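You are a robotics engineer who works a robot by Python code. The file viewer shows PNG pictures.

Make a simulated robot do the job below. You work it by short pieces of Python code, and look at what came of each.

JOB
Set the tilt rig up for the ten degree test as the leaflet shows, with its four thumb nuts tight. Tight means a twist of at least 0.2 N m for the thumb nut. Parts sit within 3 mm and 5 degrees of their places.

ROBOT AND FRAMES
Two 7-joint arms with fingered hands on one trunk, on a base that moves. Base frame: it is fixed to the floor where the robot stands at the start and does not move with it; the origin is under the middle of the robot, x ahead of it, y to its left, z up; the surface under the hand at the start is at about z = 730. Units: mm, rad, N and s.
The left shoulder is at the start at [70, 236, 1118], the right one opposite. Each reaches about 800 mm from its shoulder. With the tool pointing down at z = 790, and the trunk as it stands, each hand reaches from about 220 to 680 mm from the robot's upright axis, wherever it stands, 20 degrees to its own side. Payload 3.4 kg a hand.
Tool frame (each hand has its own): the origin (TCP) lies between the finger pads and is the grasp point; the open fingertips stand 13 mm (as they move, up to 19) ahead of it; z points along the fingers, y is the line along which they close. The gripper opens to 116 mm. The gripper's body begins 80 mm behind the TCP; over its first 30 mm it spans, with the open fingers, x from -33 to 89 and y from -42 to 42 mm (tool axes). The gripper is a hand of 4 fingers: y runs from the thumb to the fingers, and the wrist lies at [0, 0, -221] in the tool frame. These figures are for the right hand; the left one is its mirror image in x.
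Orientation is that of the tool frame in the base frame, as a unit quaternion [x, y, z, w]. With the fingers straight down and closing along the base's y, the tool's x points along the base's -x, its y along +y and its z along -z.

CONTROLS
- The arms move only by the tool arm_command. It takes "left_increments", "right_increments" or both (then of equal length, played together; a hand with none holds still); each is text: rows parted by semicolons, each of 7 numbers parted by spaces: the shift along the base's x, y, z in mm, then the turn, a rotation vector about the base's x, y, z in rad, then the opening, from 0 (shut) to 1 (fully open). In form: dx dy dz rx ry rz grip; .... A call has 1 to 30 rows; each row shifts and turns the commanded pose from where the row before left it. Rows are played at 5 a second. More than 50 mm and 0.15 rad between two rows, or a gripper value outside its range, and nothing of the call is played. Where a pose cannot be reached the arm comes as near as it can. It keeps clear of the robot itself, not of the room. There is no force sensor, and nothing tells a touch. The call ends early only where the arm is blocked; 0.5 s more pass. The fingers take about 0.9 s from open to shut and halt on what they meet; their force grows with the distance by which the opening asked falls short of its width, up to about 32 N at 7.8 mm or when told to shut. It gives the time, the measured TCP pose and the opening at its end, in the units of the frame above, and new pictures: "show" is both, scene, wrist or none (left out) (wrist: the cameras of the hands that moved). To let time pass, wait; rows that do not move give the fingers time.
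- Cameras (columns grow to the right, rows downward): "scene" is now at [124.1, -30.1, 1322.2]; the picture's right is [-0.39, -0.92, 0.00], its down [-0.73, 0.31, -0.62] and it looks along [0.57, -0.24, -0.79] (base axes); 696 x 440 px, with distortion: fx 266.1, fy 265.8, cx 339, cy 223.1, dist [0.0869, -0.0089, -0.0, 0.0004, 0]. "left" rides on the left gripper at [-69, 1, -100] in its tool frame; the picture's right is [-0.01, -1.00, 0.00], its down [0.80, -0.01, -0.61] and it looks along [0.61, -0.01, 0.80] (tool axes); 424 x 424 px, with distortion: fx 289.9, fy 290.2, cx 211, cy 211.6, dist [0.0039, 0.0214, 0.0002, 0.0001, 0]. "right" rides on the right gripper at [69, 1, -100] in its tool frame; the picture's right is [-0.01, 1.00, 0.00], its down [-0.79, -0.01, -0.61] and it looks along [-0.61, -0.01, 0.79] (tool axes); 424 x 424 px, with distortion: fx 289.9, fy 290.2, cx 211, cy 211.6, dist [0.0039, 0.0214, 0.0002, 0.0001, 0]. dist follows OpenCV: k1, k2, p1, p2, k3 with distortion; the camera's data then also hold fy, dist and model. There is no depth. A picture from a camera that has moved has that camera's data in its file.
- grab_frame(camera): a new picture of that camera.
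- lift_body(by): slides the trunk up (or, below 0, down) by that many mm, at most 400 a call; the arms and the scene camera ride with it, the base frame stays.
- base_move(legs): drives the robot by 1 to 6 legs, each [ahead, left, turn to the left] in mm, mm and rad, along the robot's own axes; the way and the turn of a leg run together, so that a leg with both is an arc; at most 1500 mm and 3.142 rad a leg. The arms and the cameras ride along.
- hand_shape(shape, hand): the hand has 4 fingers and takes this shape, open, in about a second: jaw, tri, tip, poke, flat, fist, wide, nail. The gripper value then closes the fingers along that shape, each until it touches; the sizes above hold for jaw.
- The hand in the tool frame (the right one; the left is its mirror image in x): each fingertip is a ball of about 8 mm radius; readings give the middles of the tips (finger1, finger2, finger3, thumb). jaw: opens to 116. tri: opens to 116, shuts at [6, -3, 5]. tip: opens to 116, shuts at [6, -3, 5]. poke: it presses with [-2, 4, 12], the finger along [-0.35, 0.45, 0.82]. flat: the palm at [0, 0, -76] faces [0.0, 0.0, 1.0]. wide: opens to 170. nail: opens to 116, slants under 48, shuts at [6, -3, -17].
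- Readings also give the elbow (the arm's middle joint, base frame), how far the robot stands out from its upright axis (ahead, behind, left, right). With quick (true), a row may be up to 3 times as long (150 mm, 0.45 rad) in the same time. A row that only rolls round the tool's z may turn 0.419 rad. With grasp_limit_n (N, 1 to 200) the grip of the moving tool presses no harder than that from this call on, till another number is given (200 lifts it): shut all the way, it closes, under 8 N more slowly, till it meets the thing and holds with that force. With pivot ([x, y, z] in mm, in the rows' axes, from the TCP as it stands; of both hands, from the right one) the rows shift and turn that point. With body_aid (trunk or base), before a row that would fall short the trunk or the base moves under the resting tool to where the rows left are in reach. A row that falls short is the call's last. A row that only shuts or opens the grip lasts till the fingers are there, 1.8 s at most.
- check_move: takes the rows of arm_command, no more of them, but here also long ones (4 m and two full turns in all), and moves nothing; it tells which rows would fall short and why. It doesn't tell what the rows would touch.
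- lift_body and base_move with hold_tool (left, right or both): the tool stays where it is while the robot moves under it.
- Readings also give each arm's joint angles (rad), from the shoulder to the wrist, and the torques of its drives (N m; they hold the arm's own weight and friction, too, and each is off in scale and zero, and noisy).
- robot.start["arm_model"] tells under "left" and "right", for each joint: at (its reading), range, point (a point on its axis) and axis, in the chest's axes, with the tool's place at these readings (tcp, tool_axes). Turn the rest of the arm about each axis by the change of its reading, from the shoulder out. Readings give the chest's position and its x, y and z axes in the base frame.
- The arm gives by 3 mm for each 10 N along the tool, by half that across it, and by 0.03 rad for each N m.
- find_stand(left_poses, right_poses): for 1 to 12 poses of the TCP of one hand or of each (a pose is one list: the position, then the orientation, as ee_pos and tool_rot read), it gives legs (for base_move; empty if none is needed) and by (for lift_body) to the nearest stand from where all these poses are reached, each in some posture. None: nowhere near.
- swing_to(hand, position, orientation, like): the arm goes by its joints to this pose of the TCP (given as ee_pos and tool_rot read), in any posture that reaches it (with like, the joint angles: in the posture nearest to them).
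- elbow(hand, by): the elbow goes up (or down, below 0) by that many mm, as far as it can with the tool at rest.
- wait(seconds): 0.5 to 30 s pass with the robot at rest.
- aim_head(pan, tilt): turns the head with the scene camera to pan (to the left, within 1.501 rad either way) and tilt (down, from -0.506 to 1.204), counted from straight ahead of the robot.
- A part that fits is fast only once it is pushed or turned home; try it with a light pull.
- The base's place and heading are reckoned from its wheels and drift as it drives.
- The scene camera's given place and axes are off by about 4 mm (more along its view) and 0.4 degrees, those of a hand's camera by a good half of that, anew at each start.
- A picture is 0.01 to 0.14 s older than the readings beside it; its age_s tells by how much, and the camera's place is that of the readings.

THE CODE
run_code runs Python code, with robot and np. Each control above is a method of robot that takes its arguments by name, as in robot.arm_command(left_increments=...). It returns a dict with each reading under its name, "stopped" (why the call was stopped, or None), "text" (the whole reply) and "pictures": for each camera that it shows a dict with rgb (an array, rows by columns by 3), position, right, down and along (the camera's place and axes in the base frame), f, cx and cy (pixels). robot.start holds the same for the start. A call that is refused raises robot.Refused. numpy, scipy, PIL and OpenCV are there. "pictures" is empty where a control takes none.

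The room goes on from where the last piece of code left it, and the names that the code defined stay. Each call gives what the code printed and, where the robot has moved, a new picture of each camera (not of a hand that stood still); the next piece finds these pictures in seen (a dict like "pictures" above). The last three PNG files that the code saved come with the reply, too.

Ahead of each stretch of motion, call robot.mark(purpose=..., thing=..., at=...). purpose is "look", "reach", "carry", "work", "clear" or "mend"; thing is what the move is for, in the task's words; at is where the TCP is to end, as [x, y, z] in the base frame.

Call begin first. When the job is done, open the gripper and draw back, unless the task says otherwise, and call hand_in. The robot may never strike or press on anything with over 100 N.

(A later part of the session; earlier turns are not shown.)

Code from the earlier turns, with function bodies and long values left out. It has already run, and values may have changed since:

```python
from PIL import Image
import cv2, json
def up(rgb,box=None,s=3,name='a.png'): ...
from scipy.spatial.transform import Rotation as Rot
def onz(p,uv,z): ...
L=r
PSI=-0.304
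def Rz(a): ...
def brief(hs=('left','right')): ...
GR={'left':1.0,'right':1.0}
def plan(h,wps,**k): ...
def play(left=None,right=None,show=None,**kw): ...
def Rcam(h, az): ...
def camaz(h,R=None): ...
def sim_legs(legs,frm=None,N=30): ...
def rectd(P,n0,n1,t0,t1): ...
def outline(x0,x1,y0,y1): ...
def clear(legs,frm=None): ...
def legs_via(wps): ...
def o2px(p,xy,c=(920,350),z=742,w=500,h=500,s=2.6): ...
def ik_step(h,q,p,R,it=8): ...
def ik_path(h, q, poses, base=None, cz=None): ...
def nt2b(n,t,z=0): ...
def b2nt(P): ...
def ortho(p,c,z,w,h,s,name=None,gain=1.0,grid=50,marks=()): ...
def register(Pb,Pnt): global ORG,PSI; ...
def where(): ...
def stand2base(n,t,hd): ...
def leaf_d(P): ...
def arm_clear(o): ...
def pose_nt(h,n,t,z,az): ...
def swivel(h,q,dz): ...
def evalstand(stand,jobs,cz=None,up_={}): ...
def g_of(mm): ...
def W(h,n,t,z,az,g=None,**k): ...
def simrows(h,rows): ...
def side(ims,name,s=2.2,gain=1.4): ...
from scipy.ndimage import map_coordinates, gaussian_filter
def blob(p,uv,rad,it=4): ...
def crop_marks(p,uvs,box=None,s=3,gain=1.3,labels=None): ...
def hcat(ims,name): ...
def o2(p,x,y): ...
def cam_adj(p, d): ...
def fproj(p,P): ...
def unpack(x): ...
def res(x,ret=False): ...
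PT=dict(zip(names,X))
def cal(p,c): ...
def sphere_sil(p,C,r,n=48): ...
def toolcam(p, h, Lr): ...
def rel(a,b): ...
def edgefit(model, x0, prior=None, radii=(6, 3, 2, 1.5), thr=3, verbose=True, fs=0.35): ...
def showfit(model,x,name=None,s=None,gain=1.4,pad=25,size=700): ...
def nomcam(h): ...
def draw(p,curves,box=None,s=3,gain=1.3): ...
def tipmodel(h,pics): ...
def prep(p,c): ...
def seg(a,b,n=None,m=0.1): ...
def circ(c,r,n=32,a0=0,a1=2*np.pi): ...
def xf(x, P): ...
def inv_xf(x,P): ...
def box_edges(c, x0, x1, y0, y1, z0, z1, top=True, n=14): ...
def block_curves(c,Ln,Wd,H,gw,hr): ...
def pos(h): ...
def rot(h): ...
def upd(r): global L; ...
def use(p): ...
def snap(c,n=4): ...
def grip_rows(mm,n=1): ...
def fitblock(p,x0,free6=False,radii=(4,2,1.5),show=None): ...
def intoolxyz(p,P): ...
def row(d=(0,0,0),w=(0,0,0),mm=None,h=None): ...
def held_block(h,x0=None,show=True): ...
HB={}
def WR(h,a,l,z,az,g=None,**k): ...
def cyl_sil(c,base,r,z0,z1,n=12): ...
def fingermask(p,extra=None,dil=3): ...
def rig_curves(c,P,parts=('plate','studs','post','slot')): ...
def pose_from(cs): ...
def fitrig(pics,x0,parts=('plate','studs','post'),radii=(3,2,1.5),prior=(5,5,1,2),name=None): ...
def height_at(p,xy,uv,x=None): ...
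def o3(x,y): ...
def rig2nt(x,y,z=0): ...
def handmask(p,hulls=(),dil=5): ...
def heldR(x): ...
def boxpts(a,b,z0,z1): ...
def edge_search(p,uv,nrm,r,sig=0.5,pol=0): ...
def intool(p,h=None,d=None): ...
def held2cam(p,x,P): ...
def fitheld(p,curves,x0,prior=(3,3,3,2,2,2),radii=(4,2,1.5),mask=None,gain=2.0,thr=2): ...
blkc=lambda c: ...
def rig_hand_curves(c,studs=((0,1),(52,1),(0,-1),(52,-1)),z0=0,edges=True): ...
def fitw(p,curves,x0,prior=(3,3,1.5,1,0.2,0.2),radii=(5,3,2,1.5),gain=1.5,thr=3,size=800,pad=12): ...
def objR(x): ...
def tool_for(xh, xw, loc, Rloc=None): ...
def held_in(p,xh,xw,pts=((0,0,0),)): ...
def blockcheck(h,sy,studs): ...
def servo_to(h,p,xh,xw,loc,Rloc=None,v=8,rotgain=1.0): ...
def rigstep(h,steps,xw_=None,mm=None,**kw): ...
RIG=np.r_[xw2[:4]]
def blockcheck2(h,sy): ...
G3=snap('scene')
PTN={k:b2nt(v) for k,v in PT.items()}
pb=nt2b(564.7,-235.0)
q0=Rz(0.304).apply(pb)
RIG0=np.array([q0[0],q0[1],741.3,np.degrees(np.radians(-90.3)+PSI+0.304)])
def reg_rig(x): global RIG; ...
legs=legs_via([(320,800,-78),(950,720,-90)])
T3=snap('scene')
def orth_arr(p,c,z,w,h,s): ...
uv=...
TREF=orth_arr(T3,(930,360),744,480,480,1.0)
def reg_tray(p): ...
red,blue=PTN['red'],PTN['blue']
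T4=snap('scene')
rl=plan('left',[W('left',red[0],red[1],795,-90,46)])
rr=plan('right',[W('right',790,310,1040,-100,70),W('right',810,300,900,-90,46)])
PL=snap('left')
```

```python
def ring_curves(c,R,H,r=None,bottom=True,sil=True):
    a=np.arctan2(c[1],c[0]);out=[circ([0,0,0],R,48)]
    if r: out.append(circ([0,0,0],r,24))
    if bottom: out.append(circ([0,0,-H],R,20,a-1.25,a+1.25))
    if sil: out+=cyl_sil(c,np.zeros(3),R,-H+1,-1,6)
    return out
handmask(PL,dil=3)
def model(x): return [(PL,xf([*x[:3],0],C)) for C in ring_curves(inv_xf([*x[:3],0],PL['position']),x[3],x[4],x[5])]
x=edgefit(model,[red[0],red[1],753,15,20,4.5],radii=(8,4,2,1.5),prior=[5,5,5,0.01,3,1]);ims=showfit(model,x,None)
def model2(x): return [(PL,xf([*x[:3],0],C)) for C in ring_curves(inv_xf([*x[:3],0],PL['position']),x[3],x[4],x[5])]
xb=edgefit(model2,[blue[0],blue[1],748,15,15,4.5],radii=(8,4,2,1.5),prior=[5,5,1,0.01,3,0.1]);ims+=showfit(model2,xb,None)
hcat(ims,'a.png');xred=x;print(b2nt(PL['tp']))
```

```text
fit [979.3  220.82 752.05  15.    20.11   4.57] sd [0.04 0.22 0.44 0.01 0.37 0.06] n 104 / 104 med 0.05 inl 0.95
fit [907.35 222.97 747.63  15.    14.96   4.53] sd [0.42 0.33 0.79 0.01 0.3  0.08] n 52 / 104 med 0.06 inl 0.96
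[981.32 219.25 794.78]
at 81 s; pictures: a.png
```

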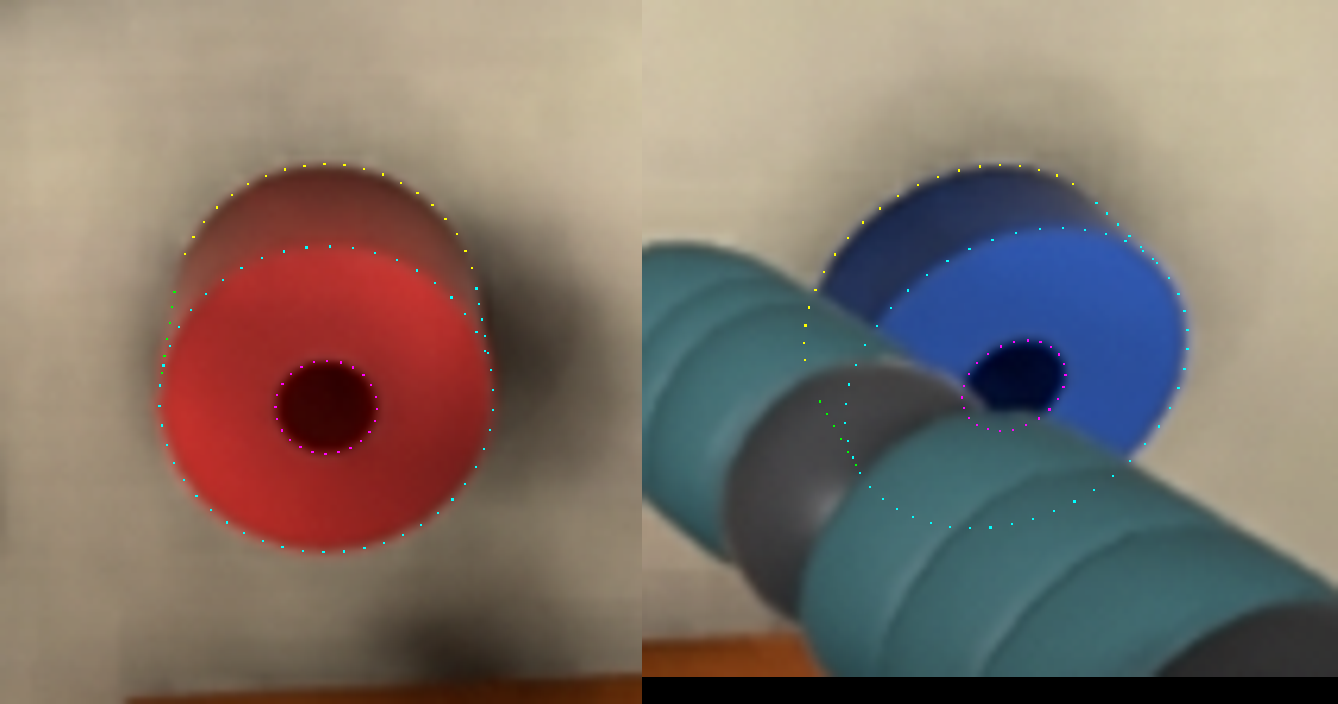

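```python
use(PL)
r=play(left=plan('left',[W('left',xred[0],xred[1],770,-90,26,v=20),W('left',xred[0],xred[1],748.5,-90,26,v=12)]))
def fitring_w(p,x0,R,H,r,radii=(5,3,1.5),prior=(4,4,2),bottom=True):
    def model(x): return [(p,xf([*x,0],C)) for C in ring_curves(inv_xf([*x,0],p['position']),R,H,r,bottom,bottom)]
    x=edgefit(model,x0[:3],radii=radii,prior=prior);return x,showfit(model,x,None,gain=1.6)[0]
p=snap('left');p['mask']=fingermask(p,dil=2)
x,im=fitring_w(p,xred,15,20,4.55);d=intoolxyz(p,nt2b(*x));print('in tool',d)
if np.hypot(d[0],d[1])<3:
    r=play(left=[row(rot('left').apply([d[0]*.8,d[1]*.8,0]),mm=22),row(mm=0)],grasp_limit_n=16);brief(['left']);print(L['left_fingertips'])
    r=play(left=[row((0,0,dz),mm=0) for dz in(5,10,12)]);brief(['left']);print(L['left_fingertips'])
PL=snap('left');up(PL['rgb'],(110,100,310,300),5,'a.png')
```

```text
fit [978.2  220.51 751.3 ] sd [0.04 0.13 0.2 ] n 101 / 104 med 0.09 inl 0.95
in tool [-0.91 -1.75 -4.62]
t 84.1 stopped None base [1073.0, 337.9, -1.919] chest z 1176.0 head [0.0, 1.1]
  left [ 933.2 -130.4  746.7] z [ 0.  0. -1.] y [ 0.94 -0.35 -0.  ] gap 0.7 tri q [1.183, 0.209, -1.682, 1.216, -1.873, 1.267, -0.503] tau [9.67, -1.43, 3.38, 1.78, 0.3, 0.0, 0.21] elb [1215.9, -59.5, 1069.5]
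[[-19.0, 1.1, 2.3], [19.3, 0.2, 0.4], [19.3, -5.2, 3.2], [-20.0, -4.8, 3.5]]
t 85.4 stopped None base [1073.0, 337.9, -1.919] chest z 1176.0 head [0.0, 1.1]
  left [ 933.5 -130.3  774.5] z [ 0.  0. -1.] y [ 0.94 -0.35 -0.  ] gap 0.0 tri q [1.227, 0.239, -1.662, 1.288, -1.852, 1.318, -0.478] tau [10.37, -1.18, 3.76, 1.72, 0.34, 0.04, 0.2] elb [1220.8, -66.9, 1078.6]
[[-19.0, 1.0, 3.3], [18.9, -0.1, 1.8], [18.5, -6.3, 4.0], [-19.9, -5.6, 3.9]]
at 85 s; pictures: scene, left, a.png
```

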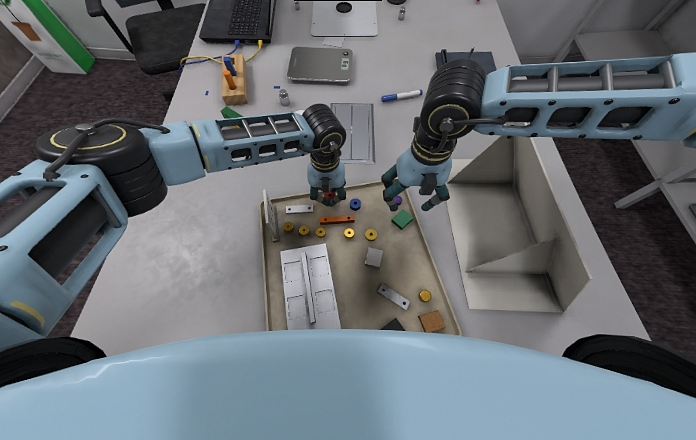

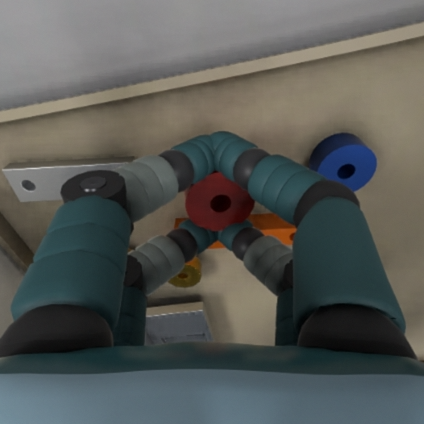

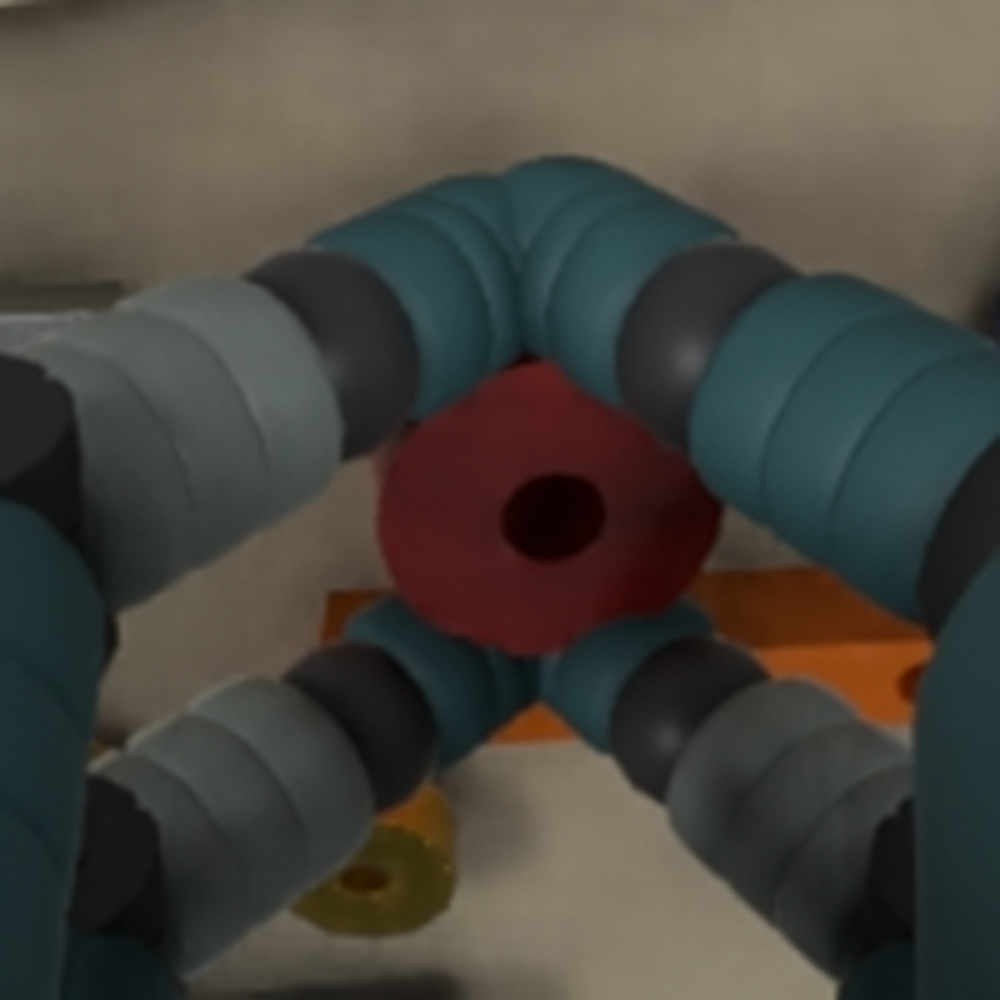

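```python
PL=snap('left',8);m=fingermask(PL,dil=2)
a=PL['rgb'].astype(float);m|=cv2.dilate(((np.abs(a[...,0]-a[...,2])<6)&(a[...,0]<75)&(a[...,1]>25)).astype(np.uint8),np.ones((3,3)))>0
for x0 in([0,-2,-4,0,0,0],[0,-2,-4,12,0,0],[0,-2,-4,-12,0,0]):
    xh,im=fitheld(PL,lambda c:ring_curves(c,15,20,4.55,False,False),x0,prior=(4,4,4,15,15,0.01),radii=(5,3,2,1.5),mask=m)
im.save('a.png');S=snap('scene');up(S['rgb'],(295,165,365,225),12,'b.png')
```

```text
fit [ 0.2  -4.96 -5.31 -6.78  1.89  0.  ] sd [0.5  0.06 0.68 1.11 1.1  0.01] n 40 / 72 med 0.08 inl 0.95
fit [ 0.21 -4.96 -5.29 -6.69  1.88  0.  ] sd [0.5  0.06 0.68 1.11 1.11 0.01] n 40 / 72 med 0.08 inl 0.95
fit [ 0.16 -4.96 -5.35 -6.75  1.79  0.  ] sd [0.49 0.06 0.67 1.19 1.31 0.01] n 40 / 72 med 0.09 inl 0.98
at 85 s; pictures: a.png, b.png
```

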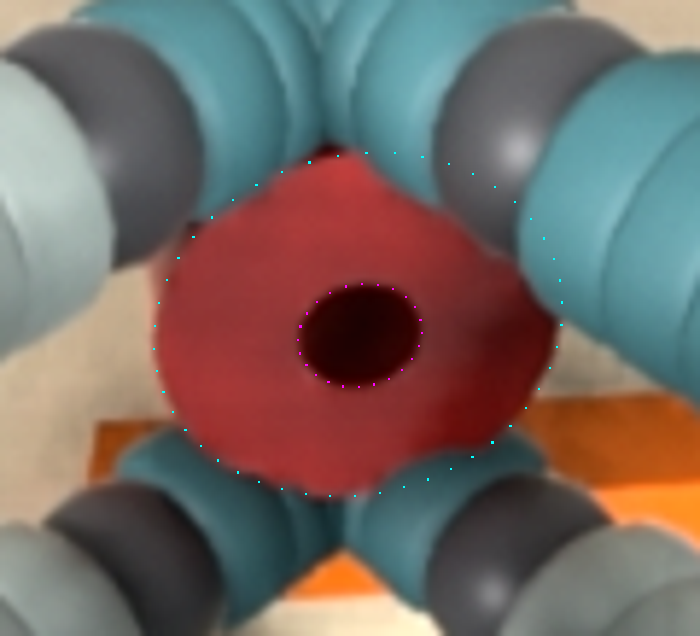

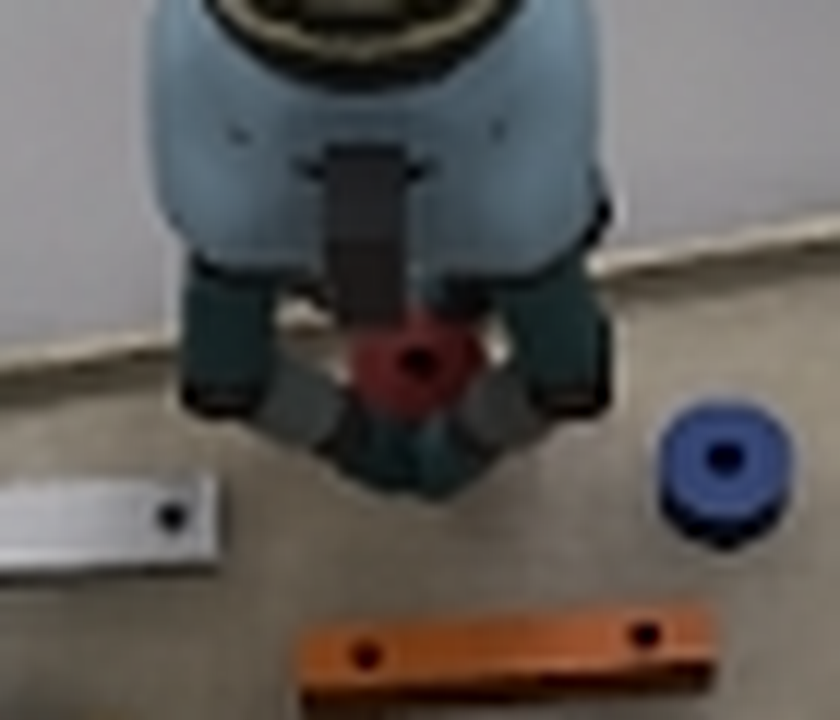

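```python
HB['left']=xh
robot.mark(purpose="reach",thing="the blue spacer",at=list(nt2b(blue[0],blue[1],747)))
pl_=b2nt(pos('left'))
rl=plan('left',[W('left',pl_[0]+15,pl_[1],880,-90),WR('left',400,200,1080,20)])
rr=[row(h='right')]*3+plan('right',[W('right',blue[0],blue[1],790,-90,26)],vmax=35)
o=simrows('left',rl);o=simrows('right',rr)
r=play(left=rl,right=rr);brief();print(L['left_fingertips'])
PR=snap('right');PR['mask']=fingermask(PR,dil=2)
xb,im=fitring_w(PR,blue,15,15,4.55,radii=(8,4,2,1.5));print('in tool',intoolxyz(PR,nt2b(*xb)));im.save('a.png')
```

```text
left rows 10 err 0.0/0.000 clr 307 q [ 1.68  0.96 -1.28  2.03 -1.34  1.88 -0.11] elb [1393.  462. 1204.]
right rows 10 err 0.0/0.000 clr 76 q [ 1.4   0.27 -1.87  1.35 -1.66  1.2  -0.45] elb [ 666.  370. 1123.]
t 88.0 stopped None base [1073.0, 337.9, -1.919] chest z 1174.9 head [0.0, 1.1]
  left [1124.3 -106.8 1079.9] z [-0.  0. -1.] y [1.   0.01 0.  ] gap 0.0 tri q [1.696, 0.96, -1.29, 2.047, -1.325, 1.873, -0.082] tau [7.33, -0.67, 3.63, -0.61, 0.32, 0.01, 0.25] elb [1410.4, -50.6, 1205.7]
  right [ 867.7 -107.9  789. ] z [-0.  0. -1.] y [-0.94  0.35  0.  ] gap 23.9 tri q [1.412, 0.288, -1.873, 1.374, -1.663, 1.204, -0.436] tau [14.41, -0.4, 6.24, -0.03, -0.01, -0.01, -0.02] elb [692.4, 115.0, 1123.0]
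[[-19.0, -0.5, 2.3], [19.0, -1.7, 1.5], [18.4, -7.9, 4.5], [-19.9, -5.6, 3.9]]
fit [905.63 221.9  747.26] sd [0.05 0.17 0.35] n 95 / 104 med 0.07 inl 0.96
in tool [-3.64  1.63 41.84]
at 88 s; pictures: scene, right, left, a.png
```

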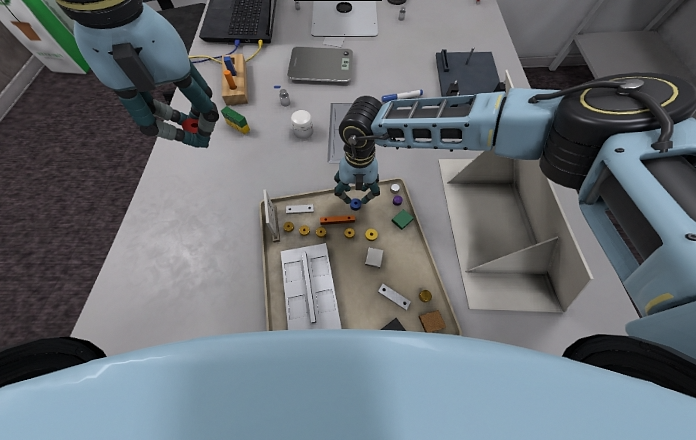

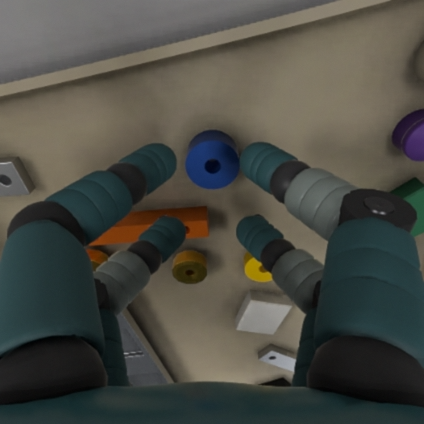

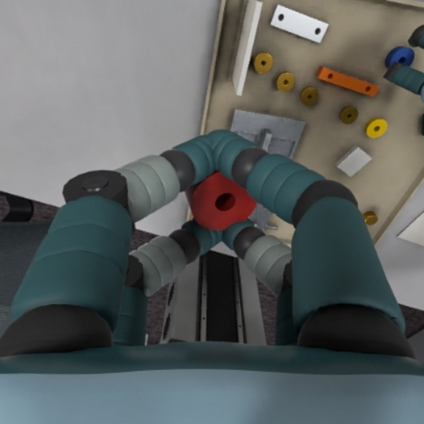

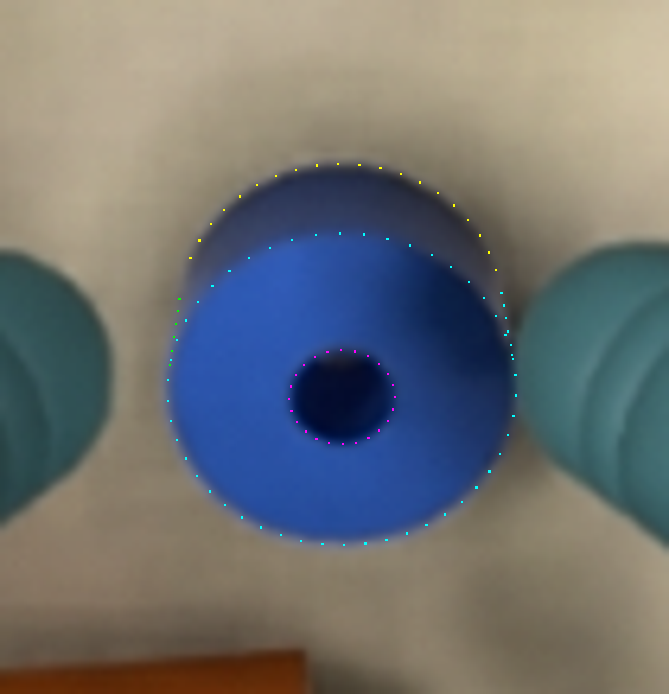

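```python
use(PR)
r=play(right=plan('right',[W('right',xb[0],xb[1],768,-90,26,v=18),W('right',xb[0],xb[1],747.0,-90,26,v=11)]))
p=snap('right');p['mask']=fingermask(p,dil=2)
x,im=fitring_w(p,xb,15,15,4.55);d=intoolxyz(p,nt2b(*x));print('in tool',d)
if np.hypot(d[0],d[1])<3:
    r=play(right=[row(rot('right').apply([d[0]*.8,d[1]*.8,0]),mm=18),row(mm=2)],grasp_limit_n=200);brief(['right']);print(L['right_fingertips'])
    r=play(right=[row((0,0,dz),mm=2) for dz in(4,6)]);brief(['right']);print(L['right_fingertips'],L['left_fingertips'])
def ringmask(p):
    m=fingermask(p,dil=2);a=gaussian_filter(p['rgb'].astype(float),(.7,.7,0))
    k=((a.max(2)-a.min(2)<0.16*a.max(2)+2)&(a.max(2)<90)&(a.max(2)>20)).astype(np.uint8);k=cv2.morphologyEx(k,cv2.MORPH_OPEN,np.ones((5,5)))
    return m|(cv2.dilate(k,np.ones((5,5)))>0)
PR=snap('right',8);PL=snap('left',8)
HB['right'],im=fitheld(PR,lambda c:ring_curves(c,15,15,4.55,False,False),[0,0,0,0,0,0],prior=(4,4,4,10,10,0.01),radii=(6,3,2,1.5),mask=ringmask(PR))
HB['left'],im2=fitheld(PL,lambda c:ring_curves(c,15,20,4.55,False,False),HB['left'],prior=(4,4,4,10,10,0.01),radii=(6,3,2,1.5),mask=ringmask(PL))
hcat([im,im2],'a.png')
```

```text
fit [906.62 223.19 747.44] sd [0.04 0.14 0.2 ] n 102 / 104 med 0.09 inl 0.95
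in tool [-0.58  0.21  0.29]
t 91.7 stopped None base [1073.0, 337.9, -1.919] chest z 1174.9 head [0.0, 1.1]
  right [ 869.2 -104.1  748.4] z [-0. -0. -1.] y [-0.94  0.35  0.  ] gap 1.6 tri q [1.333, 0.255, -1.904, 1.297, -1.705, 1.134, -0.452] tau [13.94, 0.06, 5.46, 0.6, 0.0, 0.08, 0.02] elb [703.5, 117.1, 1102.9]
[[19.1, 1.4, 4.0], [-18.0, 7.5, 3.8], [-19.0, -3.3, 4.6], [18.4, -13.4, 5.0]]
t 92.8 stopped None base [1073.0, 337.9, -1.919] chest z 1174.9 head [0.0, 1.1]
  right [ 868.6 -103.1  758.8] z [-0. -0. -1.] y [-0.94  0.35  0.  ] gap 2.3 tri q [1.354, 0.267, -1.897, 1.326, -1.7, 1.15, -0.442] tau [13.59, -0.08, 5.73, 0.07, 0.03, 0.05, -0.04] elb [698.7, 116.6, 1106.9]
[[19.8, -2.4, 0.4], [-18.0, 7.5, 3.8], [-19.8, 1.0, 1.8], [18.8, -9.3, 2.9]] [[-19.1, 0.0, 2.2], [19.0, -1.7, 1.5], [18.4, -7.9, 4.5], [-20.1, -5.8, 5.5]]
fit [-0.72 -0.78 -1.77  1.46 -0.05  0.  ] sd [0.54 0.07 0.73 1.25 1.43 0.01] n 34 / 72 med 0.05 inl 1.0
fit [  0.16  -8.9   -4.18 -17.51   0.39   0.  ] sd [0.55 0.06 0.74 0.61 0.88 0.01] n 50 / 72 med 0.06 inl 0.94
at 93 s; pictures: scene, right, a.png
```

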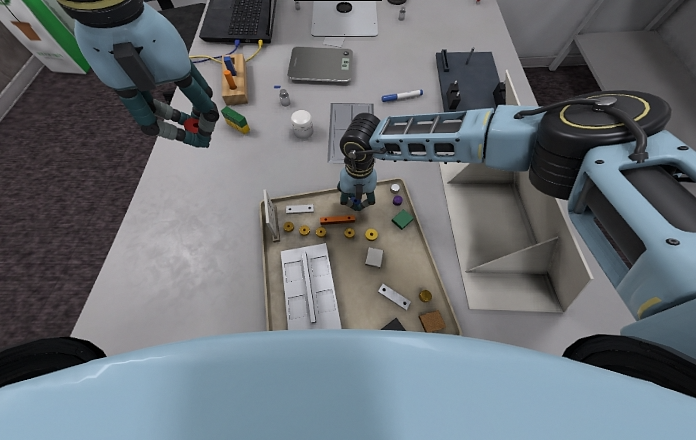

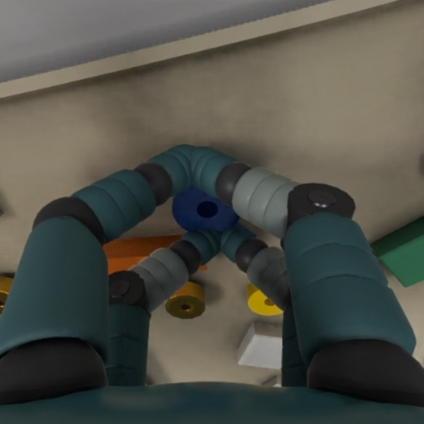

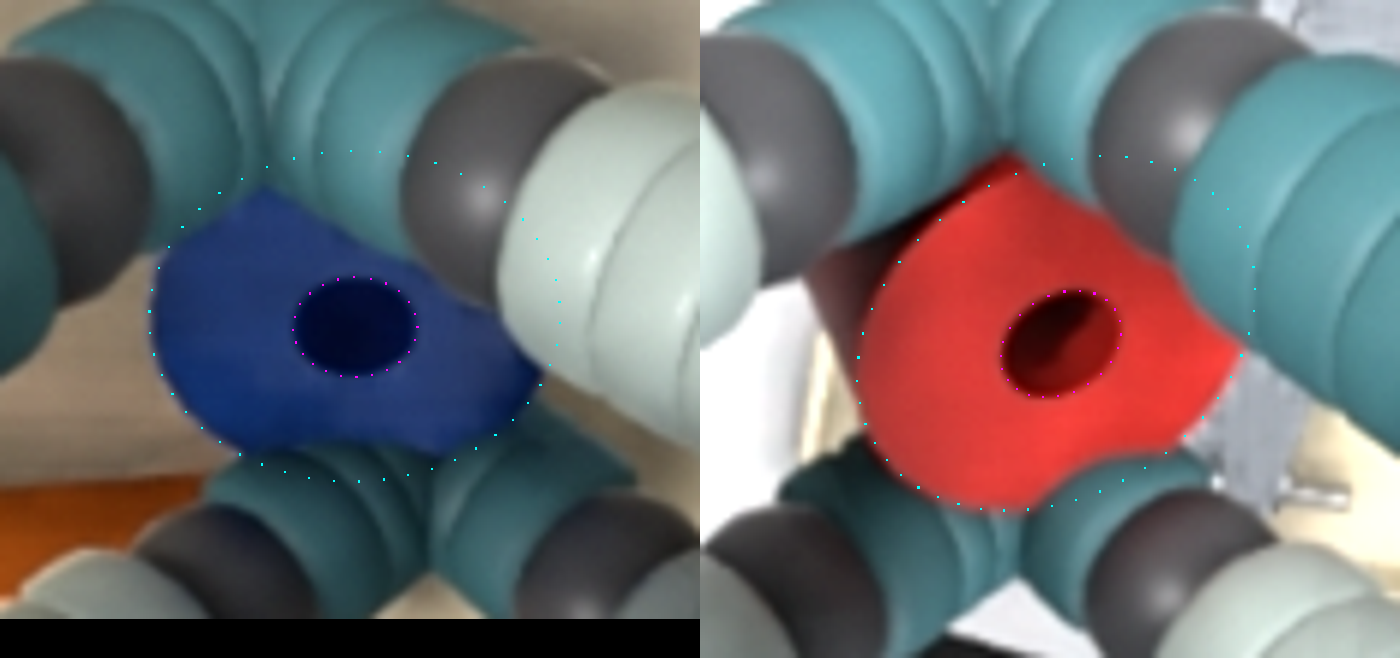

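```python
robot.mark(purpose="mend",thing="the red and blue spacers",at=list(nt2b(910,450,750)))
def level_pose(h,xh,n,t,ztop,az,frac=1.0):
    R0_=Rcam(h,np.radians(az)+PSI);Rt=R0_*Rot.from_rotvec(-np.radians([xh[3],xh[4],0])*frac)
    return nt2b(n,t,ztop)-Rt.apply(xh[:3]),Rt
use(PL);use(PR)
pa,Ra_=level_pose('left',HB['left'],935,440,860,-75,0.9);pb_,Rb_=level_pose('left',HB['left'],910,450,752.3+12,-75,0.9)
rl=plan('left',[dict(p=pa,R=Ra_,v=38),dict(p=pb_,R=Rb_,v=25)])
p1,R1=level_pose('right',HB['right'],868,222,758,-90,0);p2,R2=level_pose('right',HB['right'],868,222,747.6,-90,0)
rr=plan('right',[dict(p=p1,R=R1,v=15),dict(p=p2,R=R2,v=6)])
rr=rr+[row(mm=2)]*(len(rl)-len(rr))
o=simrows('left',rl)
r=play(left=rl,right=rr);brief();print(L['right_fingertips'],L['left_fingertips'])
PR=snap('right',8);PL=snap('left',8)
HB['right'],im=fitheld(PR,lambda c:ring_curves(c,15,15,4.55,False,False),HB['right'],prior=(4,4,4,10,10,0.01),radii=(6,3,2,1.5),mask=ringmask(PR))
HB['left'],im2=fitheld(PL,lambda c:ring_curves(c,15,20,4.55,False,False),HB['left'],prior=(4,4,4,10,10,0.01),radii=(8,3,2,1.5),mask=ringmask(PL))
hcat([im,im2],'a.png')
for p in(PL,PR): print(held_in(p,HB[p['cam']],[0,0,0,0],[(0,0,0)])[0], p['tR'].apply(heldR(HB[p['cam']])[:,2]))
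```

```text
left rows 15 err 0.0/0.000 clr 294 q [ 1.04  0.41 -1.88  2.1  -2.41  1.18  0.56] elb [1268.  416. 1037.]
t 96.3 stopped None base [1073.0, 337.9, -1.919] chest z 1175.3 head [0.0, 1.1]
  left [957.4 108.8 759. ] z [-0.27  0.03 -0.96] y [ 0.96 -0.09 -0.27] gap 0.0 tri q [1.056, 0.387, -1.894, 2.105, -2.409, 1.178, 0.581] tau [4.93, -1.38, 2.93, 3.92, 0.05, -0.11, 0.27] elb [1270.4, -49.8, 1040.6]
  right [830.4 -90.2 746.4] z [ 0.01  0.   -1.  ] y [-0.94  0.34 -0.01] gap 2.3 tri q [1.34, 0.374, -1.911, 1.37, -1.705, 1.115, -0.51] tau [13.78, 0.61, 5.59, 0.33, 0.01, -0.01, -0.01] elb [671.7, 134.2, 1106.4]
[[19.8, -2.4, 0.4], [-18.0, 7.5, 3.8], [-19.8, 1.0, 1.8], [18.8, -9.3, 2.9]] [[-19.0, -1.2, 2.2], [18.9, -3.4, 1.4], [18.4, -7.9, 4.5], [-20.1, -5.8, 5.5]]
fit [-0.71 -0.8  -1.82  1.72 -0.09  0.  ] sd [0.52 0.07 0.7  1.21 1.45 0.01] n 34 / 72 med 0.05 inl 1.0
fit [  0.25  -9.7   -3.91 -20.42   0.24   0.  ] sd [0.66 0.07 0.88 0.86 0.99 0.01] n 43 / 72 med 0.09 inl 0.93
[[908.54 450.62 765.17]] [-0.08  0.01  1.  ]
[[868.91 222.25 748.08]] [-0.04  0.    1.  ]
at 96 s; pictures: scene, right, left, a.png
```

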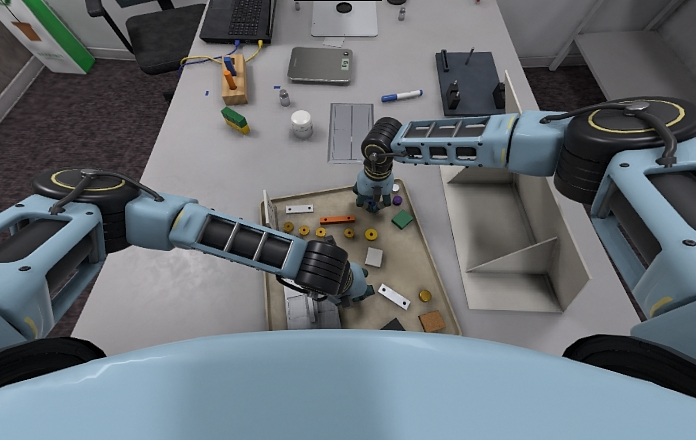

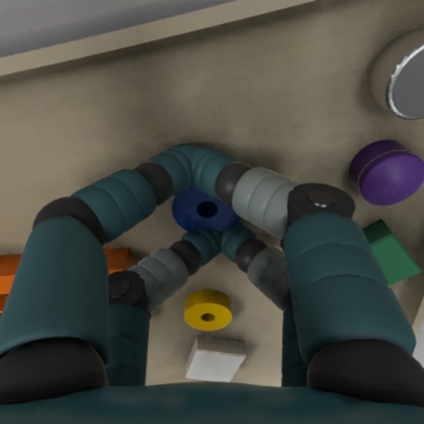

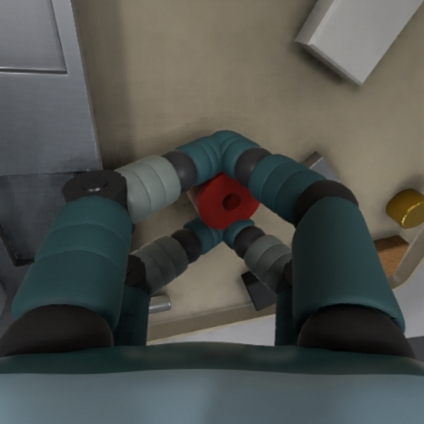

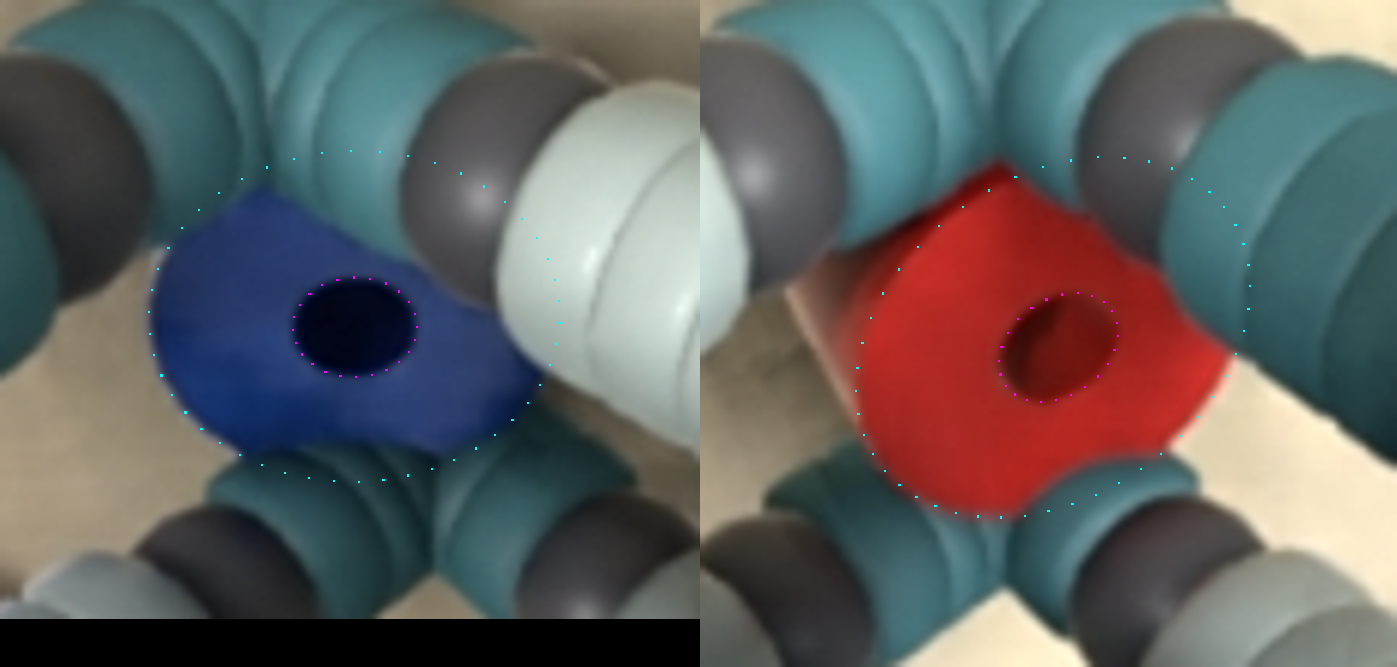

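```python
r=play(left=[row((0,0,-6),mm=0),row((0,0,-5.5),mm=0),row(mm=0),row(mm=22)],right=[row((0,0,-0.7),mm=2),row(mm=2),row(mm=2),row(mm=26)],grasp_limit_n=200)
brief();print(L['right_fingertips'],L['left_fingertips'])
SG={'right':1,'left':-1}   # sign of tool x toward the camera
def pinch_pose(h,n,t,z,az,side=1,tilt=None):
    R=Rcam(h,np.radians(az)+PSI)
    if tilt is not None: R=R*Rot.from_rotvec([0,np.radians(tilt)*SG[h],0])
    return nt2b(n,t,z)-R.apply([19*SG[h]*side,0,5]),R
def WP(h,n,t,z,az,g=None,side=1,tilt=None,**k):
    p,R=pinch_pose(h,n,t,z,az,side,tilt);return dict(p=p,R=R,g=None if g is None else g_of(g),**k)
rl=plan('left',[W('left',908.5,450.6,752,-82,42,v=10),WP('left',908.5,450.6,745,-85,42,v=10)])
rr=plan('right',[W('right',868.5,222.3,749,-90,42,v=10),WP('right',868.5,222.3,743,-90,42,v=10)])
r=play(left=rl,right=rr);brief()
PR=snap('right',4);PL=snap('left',4);ims=[];XX={}
for p,x0,H in((PL,[908.5,450.6,752.3],20),(PR,[868.5,222.3,747.3],15)):
    p['mask']=fingermask(p,dil=2);x,im=fitring_w(p,x0,15,H,4.55,radii=(10,5,2,1.5));ims.append(im);XX[p['cam']]=x;print('in tool',intoolxyz(p,nt2b(*x)))
hcat(ims,'a.png')
```

```text
t 98.4 stopped None base [1073.0, 337.9, -1.919] chest z 1175.9 head [0.0, 1.1]
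  left [955.3 108.2 750. ] z [-0.28  0.03 -0.96] y [ 0.96 -0.09 -0.28] gap 23.8 tri q [1.042, 0.386, -1.902, 2.079, -2.424, 1.159, 0.572] tau [4.22, 0.37, 0.15, 2.55, 0.64, 0.71, 0.23] elb [1270.0, -49.1, 1035.4]
  right [830.7 -90.3 745.4] z [ 0.01  0.   -1.  ] y [-0.94  0.34 -0.01] gap 23.2 tri q [1.337, 0.374, -1.911, 1.365, -1.707, 1.114, -0.511] tau [13.55, 0.77, 5.65, 0.67, 0.01, -0.03, -0.01] elb [677.1, 132.4, 1103.8]
[[19.0, 14.7, 2.6], [-18.9, 15.1, 3.1], [-18.4, -14.7, 3.7], [19.2, -16.9, 2.9]] [[-18.8, 16.5, 3.6], [19.0, 16.5, 4.3], [18.6, -21.6, 5.6], [-18.5, -19.9, 5.4]]
t 100.2 stopped None base [1073.0, 337.9, -1.919] chest z 1175.8 head [0.0, 1.1]
  left [954.2 127.7 749.9] z [ 0.   -0.01 -1.  ] y [ 0.96 -0.27  0.01] gap 22.4 tri q [1.087, 0.113, -1.904, 1.894, -2.164, 1.403, 0.428] tau [5.6, -1.64, 3.42, 3.51, 0.32, 0.04, 0.22] elb [1197.3, -36.7, 1041.3]
  right [836.1 -73.4 748.4] z [-0. -0. -1.] y [-0.94  0.34  0.  ] gap 41.7 tri q [1.353, 0.403, -1.93, 1.471, -1.752, 1.117, -0.424] tau [12.95, -0.02, 5.81, 0.46, 0.02, 0.0, -0.01] elb [666.2, 139.7, 1108.5]
fit [909.08 450.52 752.69] sd [0.26 0.66 1.28] n 5 / 104 med 1.16 inl 0.4
in tool [-18.51  -0.51  -4.06]
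fit [872.18 220.07 749.68] sd [0.11 0.34 0.6 ] n 13 / 104 med 0.32 inl 0.69
in tool [20.31 -4.8  -1.74]
at 100 s; pictures: scene, right, left, a.png
```

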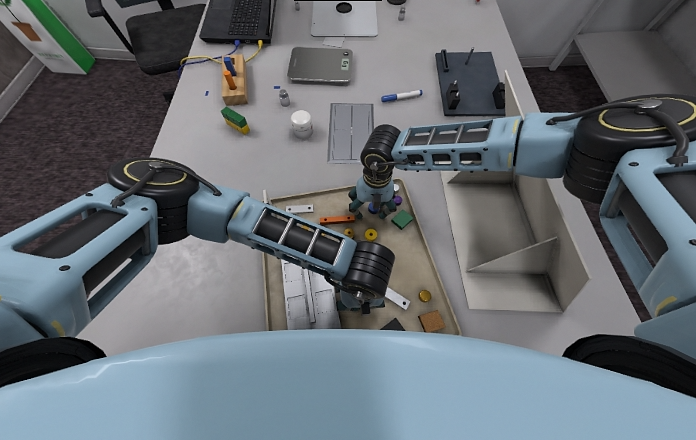

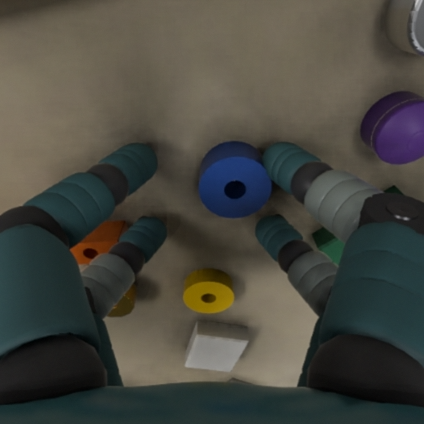

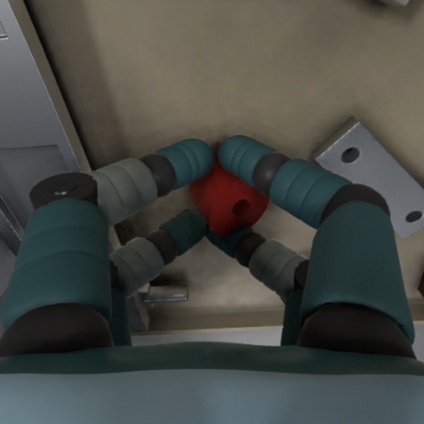

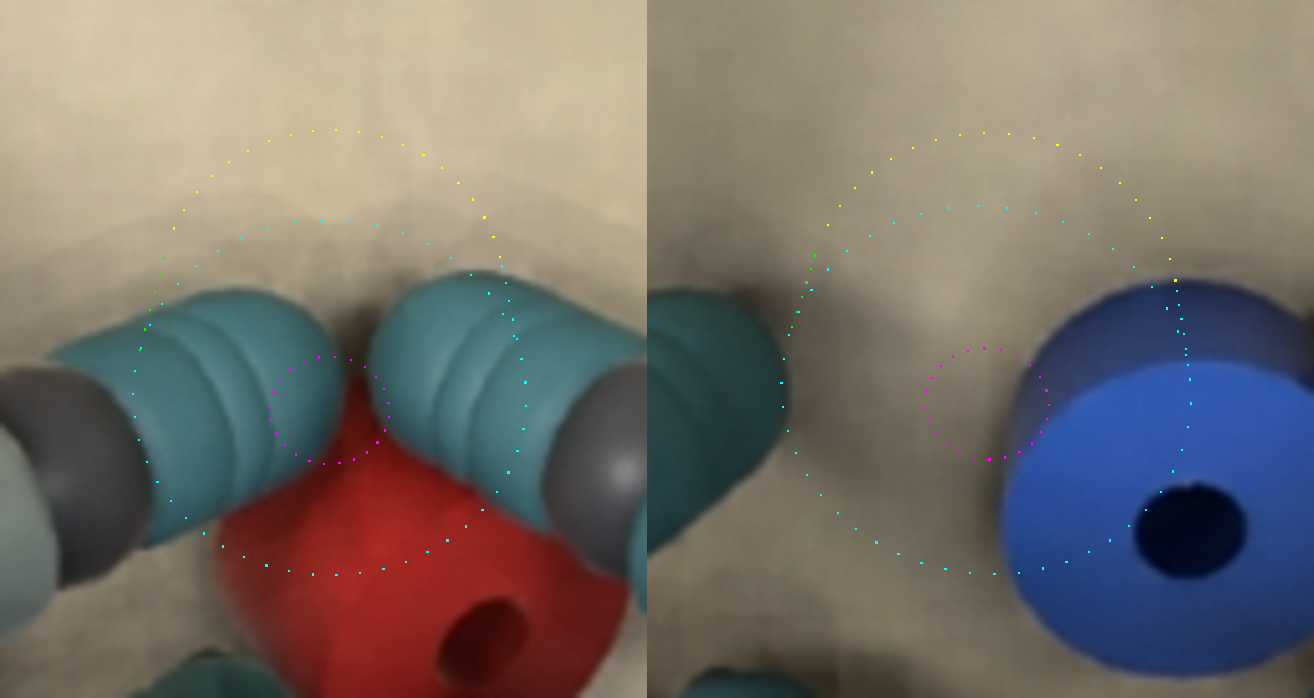

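```python
print(L['text']);print(np.array(rl).round(3));print(np.array(rr).round(3));print(GR)
S=snap('scene');up(S['rgb'],(310,250,420,335),9,'b.png');up(np.clip(PL['rgb']*1.4,0,255).astype(np.uint8),(110,100,320,300),5,'a.png')
```

```text
clock: 100.2
left_ee_pos: [954.2, 127.7, 749.9]
left_tool_rot: [0.796, 0.606, -0.001, 0.005]
left_finger_gap: 22.4
left_shape: tri
left_fingertips: [[-18.7, 7.4, -0.2], [19.2, 9.7, 0.9], [18.9, -6.6, -0.4], [-19.7, -14.1, 1.2]]
left_joint angles: [1.087, 0.113, -1.904, 1.894, -2.164, 1.403, 0.428]
left_joint torques: [5.6, -1.64, 3.42, 3.51, 0.32, 0.04, 0.22]
left_elbow: [1197.3, -36.7, 1041.3]
right_ee_pos: [836.1, -73.4, 748.4]
right_tool_rot: [-0.574, 0.819, 0.001, -0.002]
right_finger_gap: 41.7
right_shape: tri
right_fingertips: [[19.0, 29.2, 5.7], [-19.3, 28.9, 5.8], [-18.8, -28.8, 4.8], [19.7, -28.8, 5.1]]
right_joint angles: [1.353, 0.403, -1.93, 1.471, -1.752, 1.117, -0.424]
right_joint torques: [12.95, -0.02, 5.81, 0.46, 0.02, 0.0, -0.01]
right_elbow: [666.2, 139.7, 1108.5]
left joints allow a turn about the tool's z of: [3.665, -3.142]
right joints allow a turn about the tool's z of: [3.491, -2.443]
trunk travel left (down, up): [-682.0, 258.0]
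robot x, y, heading: [1073.0, 337.9, -1.919]
stands out: [559.0, 263.0, 305.0, 393.0]
chest position: [1074.5, 331.2, 1175.8]
chest axes: [[-0.3423, -0.9396, -0.0027], [0.9396, -0.3423, 0.0005], [-0.0014, -0.0024, 1.0]]
head pan, tilt: [0.0, 1.1]
[[-0.92  0.17  0.25 -0.01 -0.04 -0.01  0.21]
 [-2.72  0.5   0.75 -0.02 -0.1  -0.04  0.28]
 [-2.37  1.8   0.6  -0.02 -0.12 -0.05  0.35]
 [ 0.82  6.6  -0.45 -0.   -0.02 -0.03  0.36]
 [ 2.13  7.85 -0.86  0.    0.   -0.02  0.36]
 [ 0.75  2.75 -0.3   0.    0.   -0.01  0.36]]
[[ 0.4  -0.03  1.17 -0.    0.   -0.    0.27]
 [ 1.65  2.77  1.65 -0.    0.01 -0.    0.36]
 [ 2.65  6.64  0.22  0.    0.    0.    0.36]
 [ 2.14  5.82 -0.33  0.    0.    0.    0.36]
 [ 0.72  1.97 -0.11  0.    0.    0.    0.36]]
{'left': 0.3620689655172414, 'right': 0.3620689655172414}
at 100 s; pictures: b.png, a.png
```

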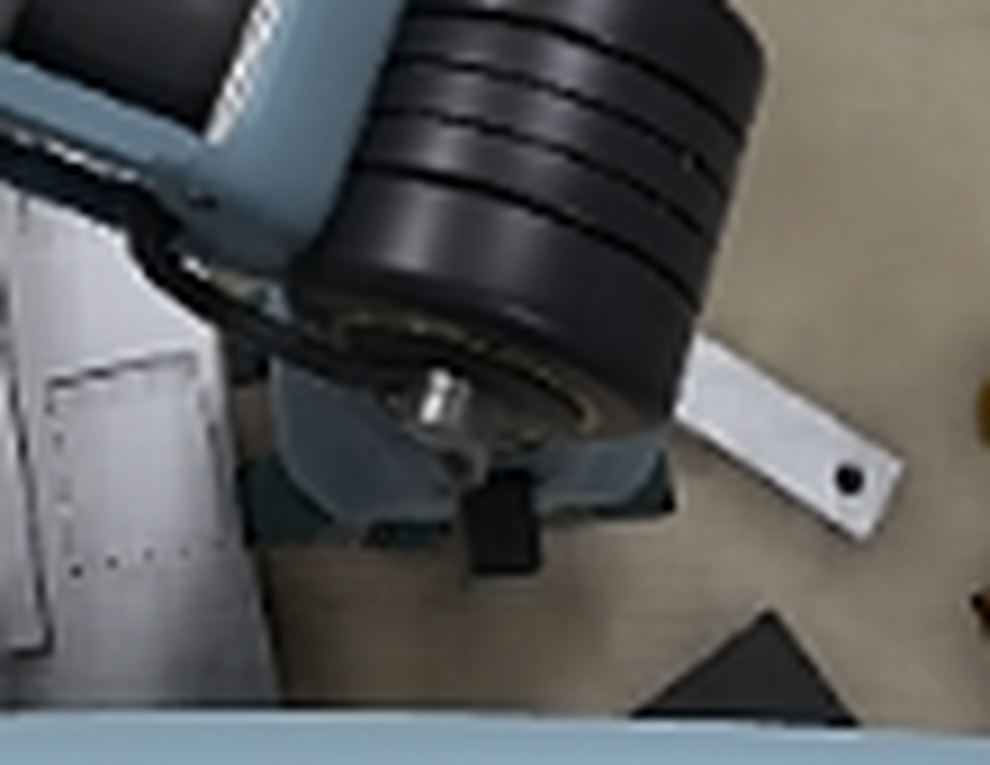

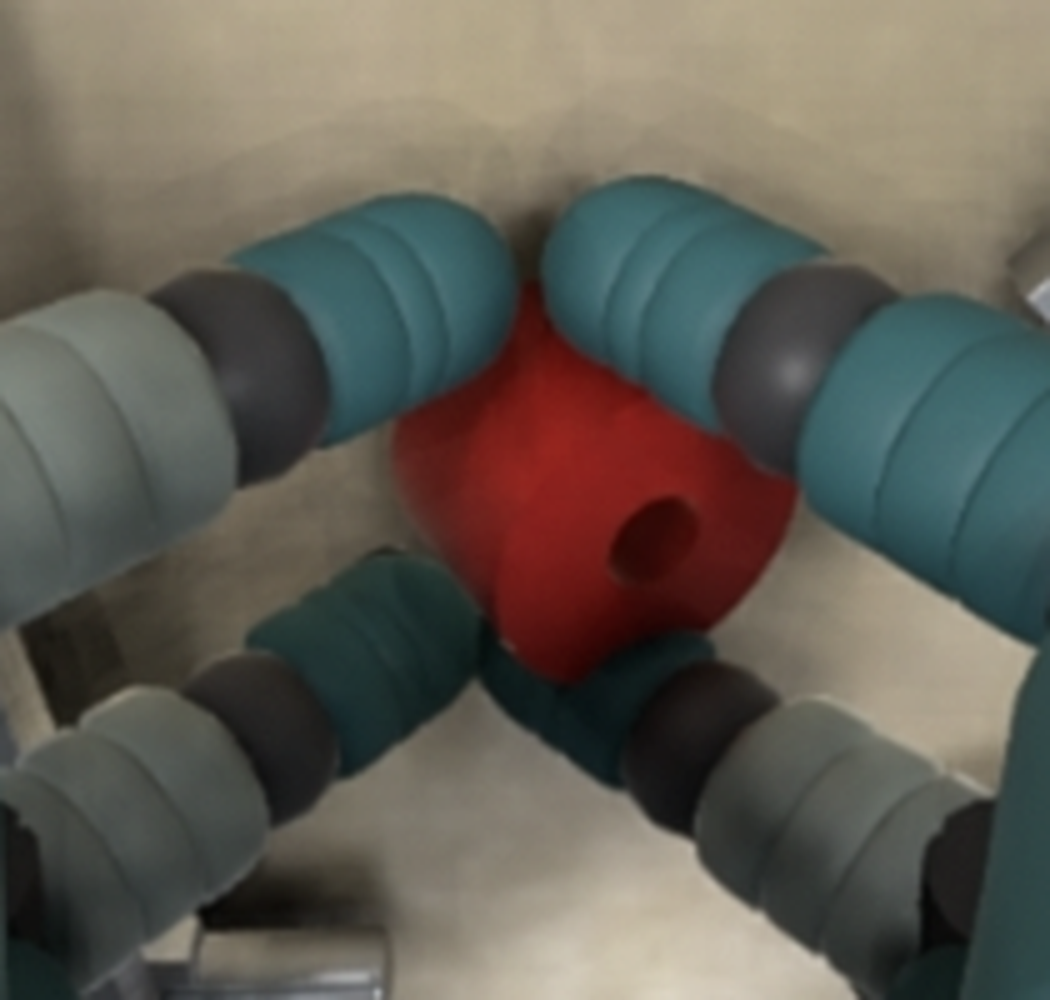

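```python
PL=snap('left',8)
def rc(c): 
    return ring_curves(c,15,20,4.55,True,True)
for x0 in([3,-11,-2,-30,-15,0],[5,-12,-4,-35,-25,0]):
    xh,im=fitheld(PL,rc,x0,prior=(6,6,6,15,15,0.01),radii=(8,4,2,1.5),mask=ringmask(PL))
    ax=PL['tR'].apply(heldR(xh)[:,2]);print(held_in(PL,xh,[0,0,0,0],[(0,0,0),(0,0,-10)])[0],Rz(-PSI).apply(ax),np.degrees(np.arccos(ax[2])))
im.save('a.png')
print(b2nt(onz(PL,[(13,15),(88,165),(140,310)],748)),b2nt(PL['tp']))
```

```text
fit [  3.25 -12.67  -2.93 -35.63 -23.33   0.  ] sd [0.72 0.09 0.94 0.62 0.68 0.01] n 40 / 104 med 0.41 inl 0.57
[[895.17 471.19 751.25]
 [901.18 467.9  743.97]] [-0.6   0.33  0.73] 43.251167388755164
fit [  8.33 -13.9    4.13 -40.47 -19.27  -0.  ] sd [0.65 0.11 0.87 0.81 0.92 0.01] n 40 / 104 med 0.48 inl 0.57
[[893.57 476.08 744.14]
 [900.23 473.53 737.13]] [-0.67  0.26  0.7 ] 45.45490339000735
[[972.77 409.97 748.  ]
 [958.88 459.18 748.  ]
 [942.8  558.33 748.  ]] [908.09 468.97 748.45]
at 100 s; pictures: a.png
```

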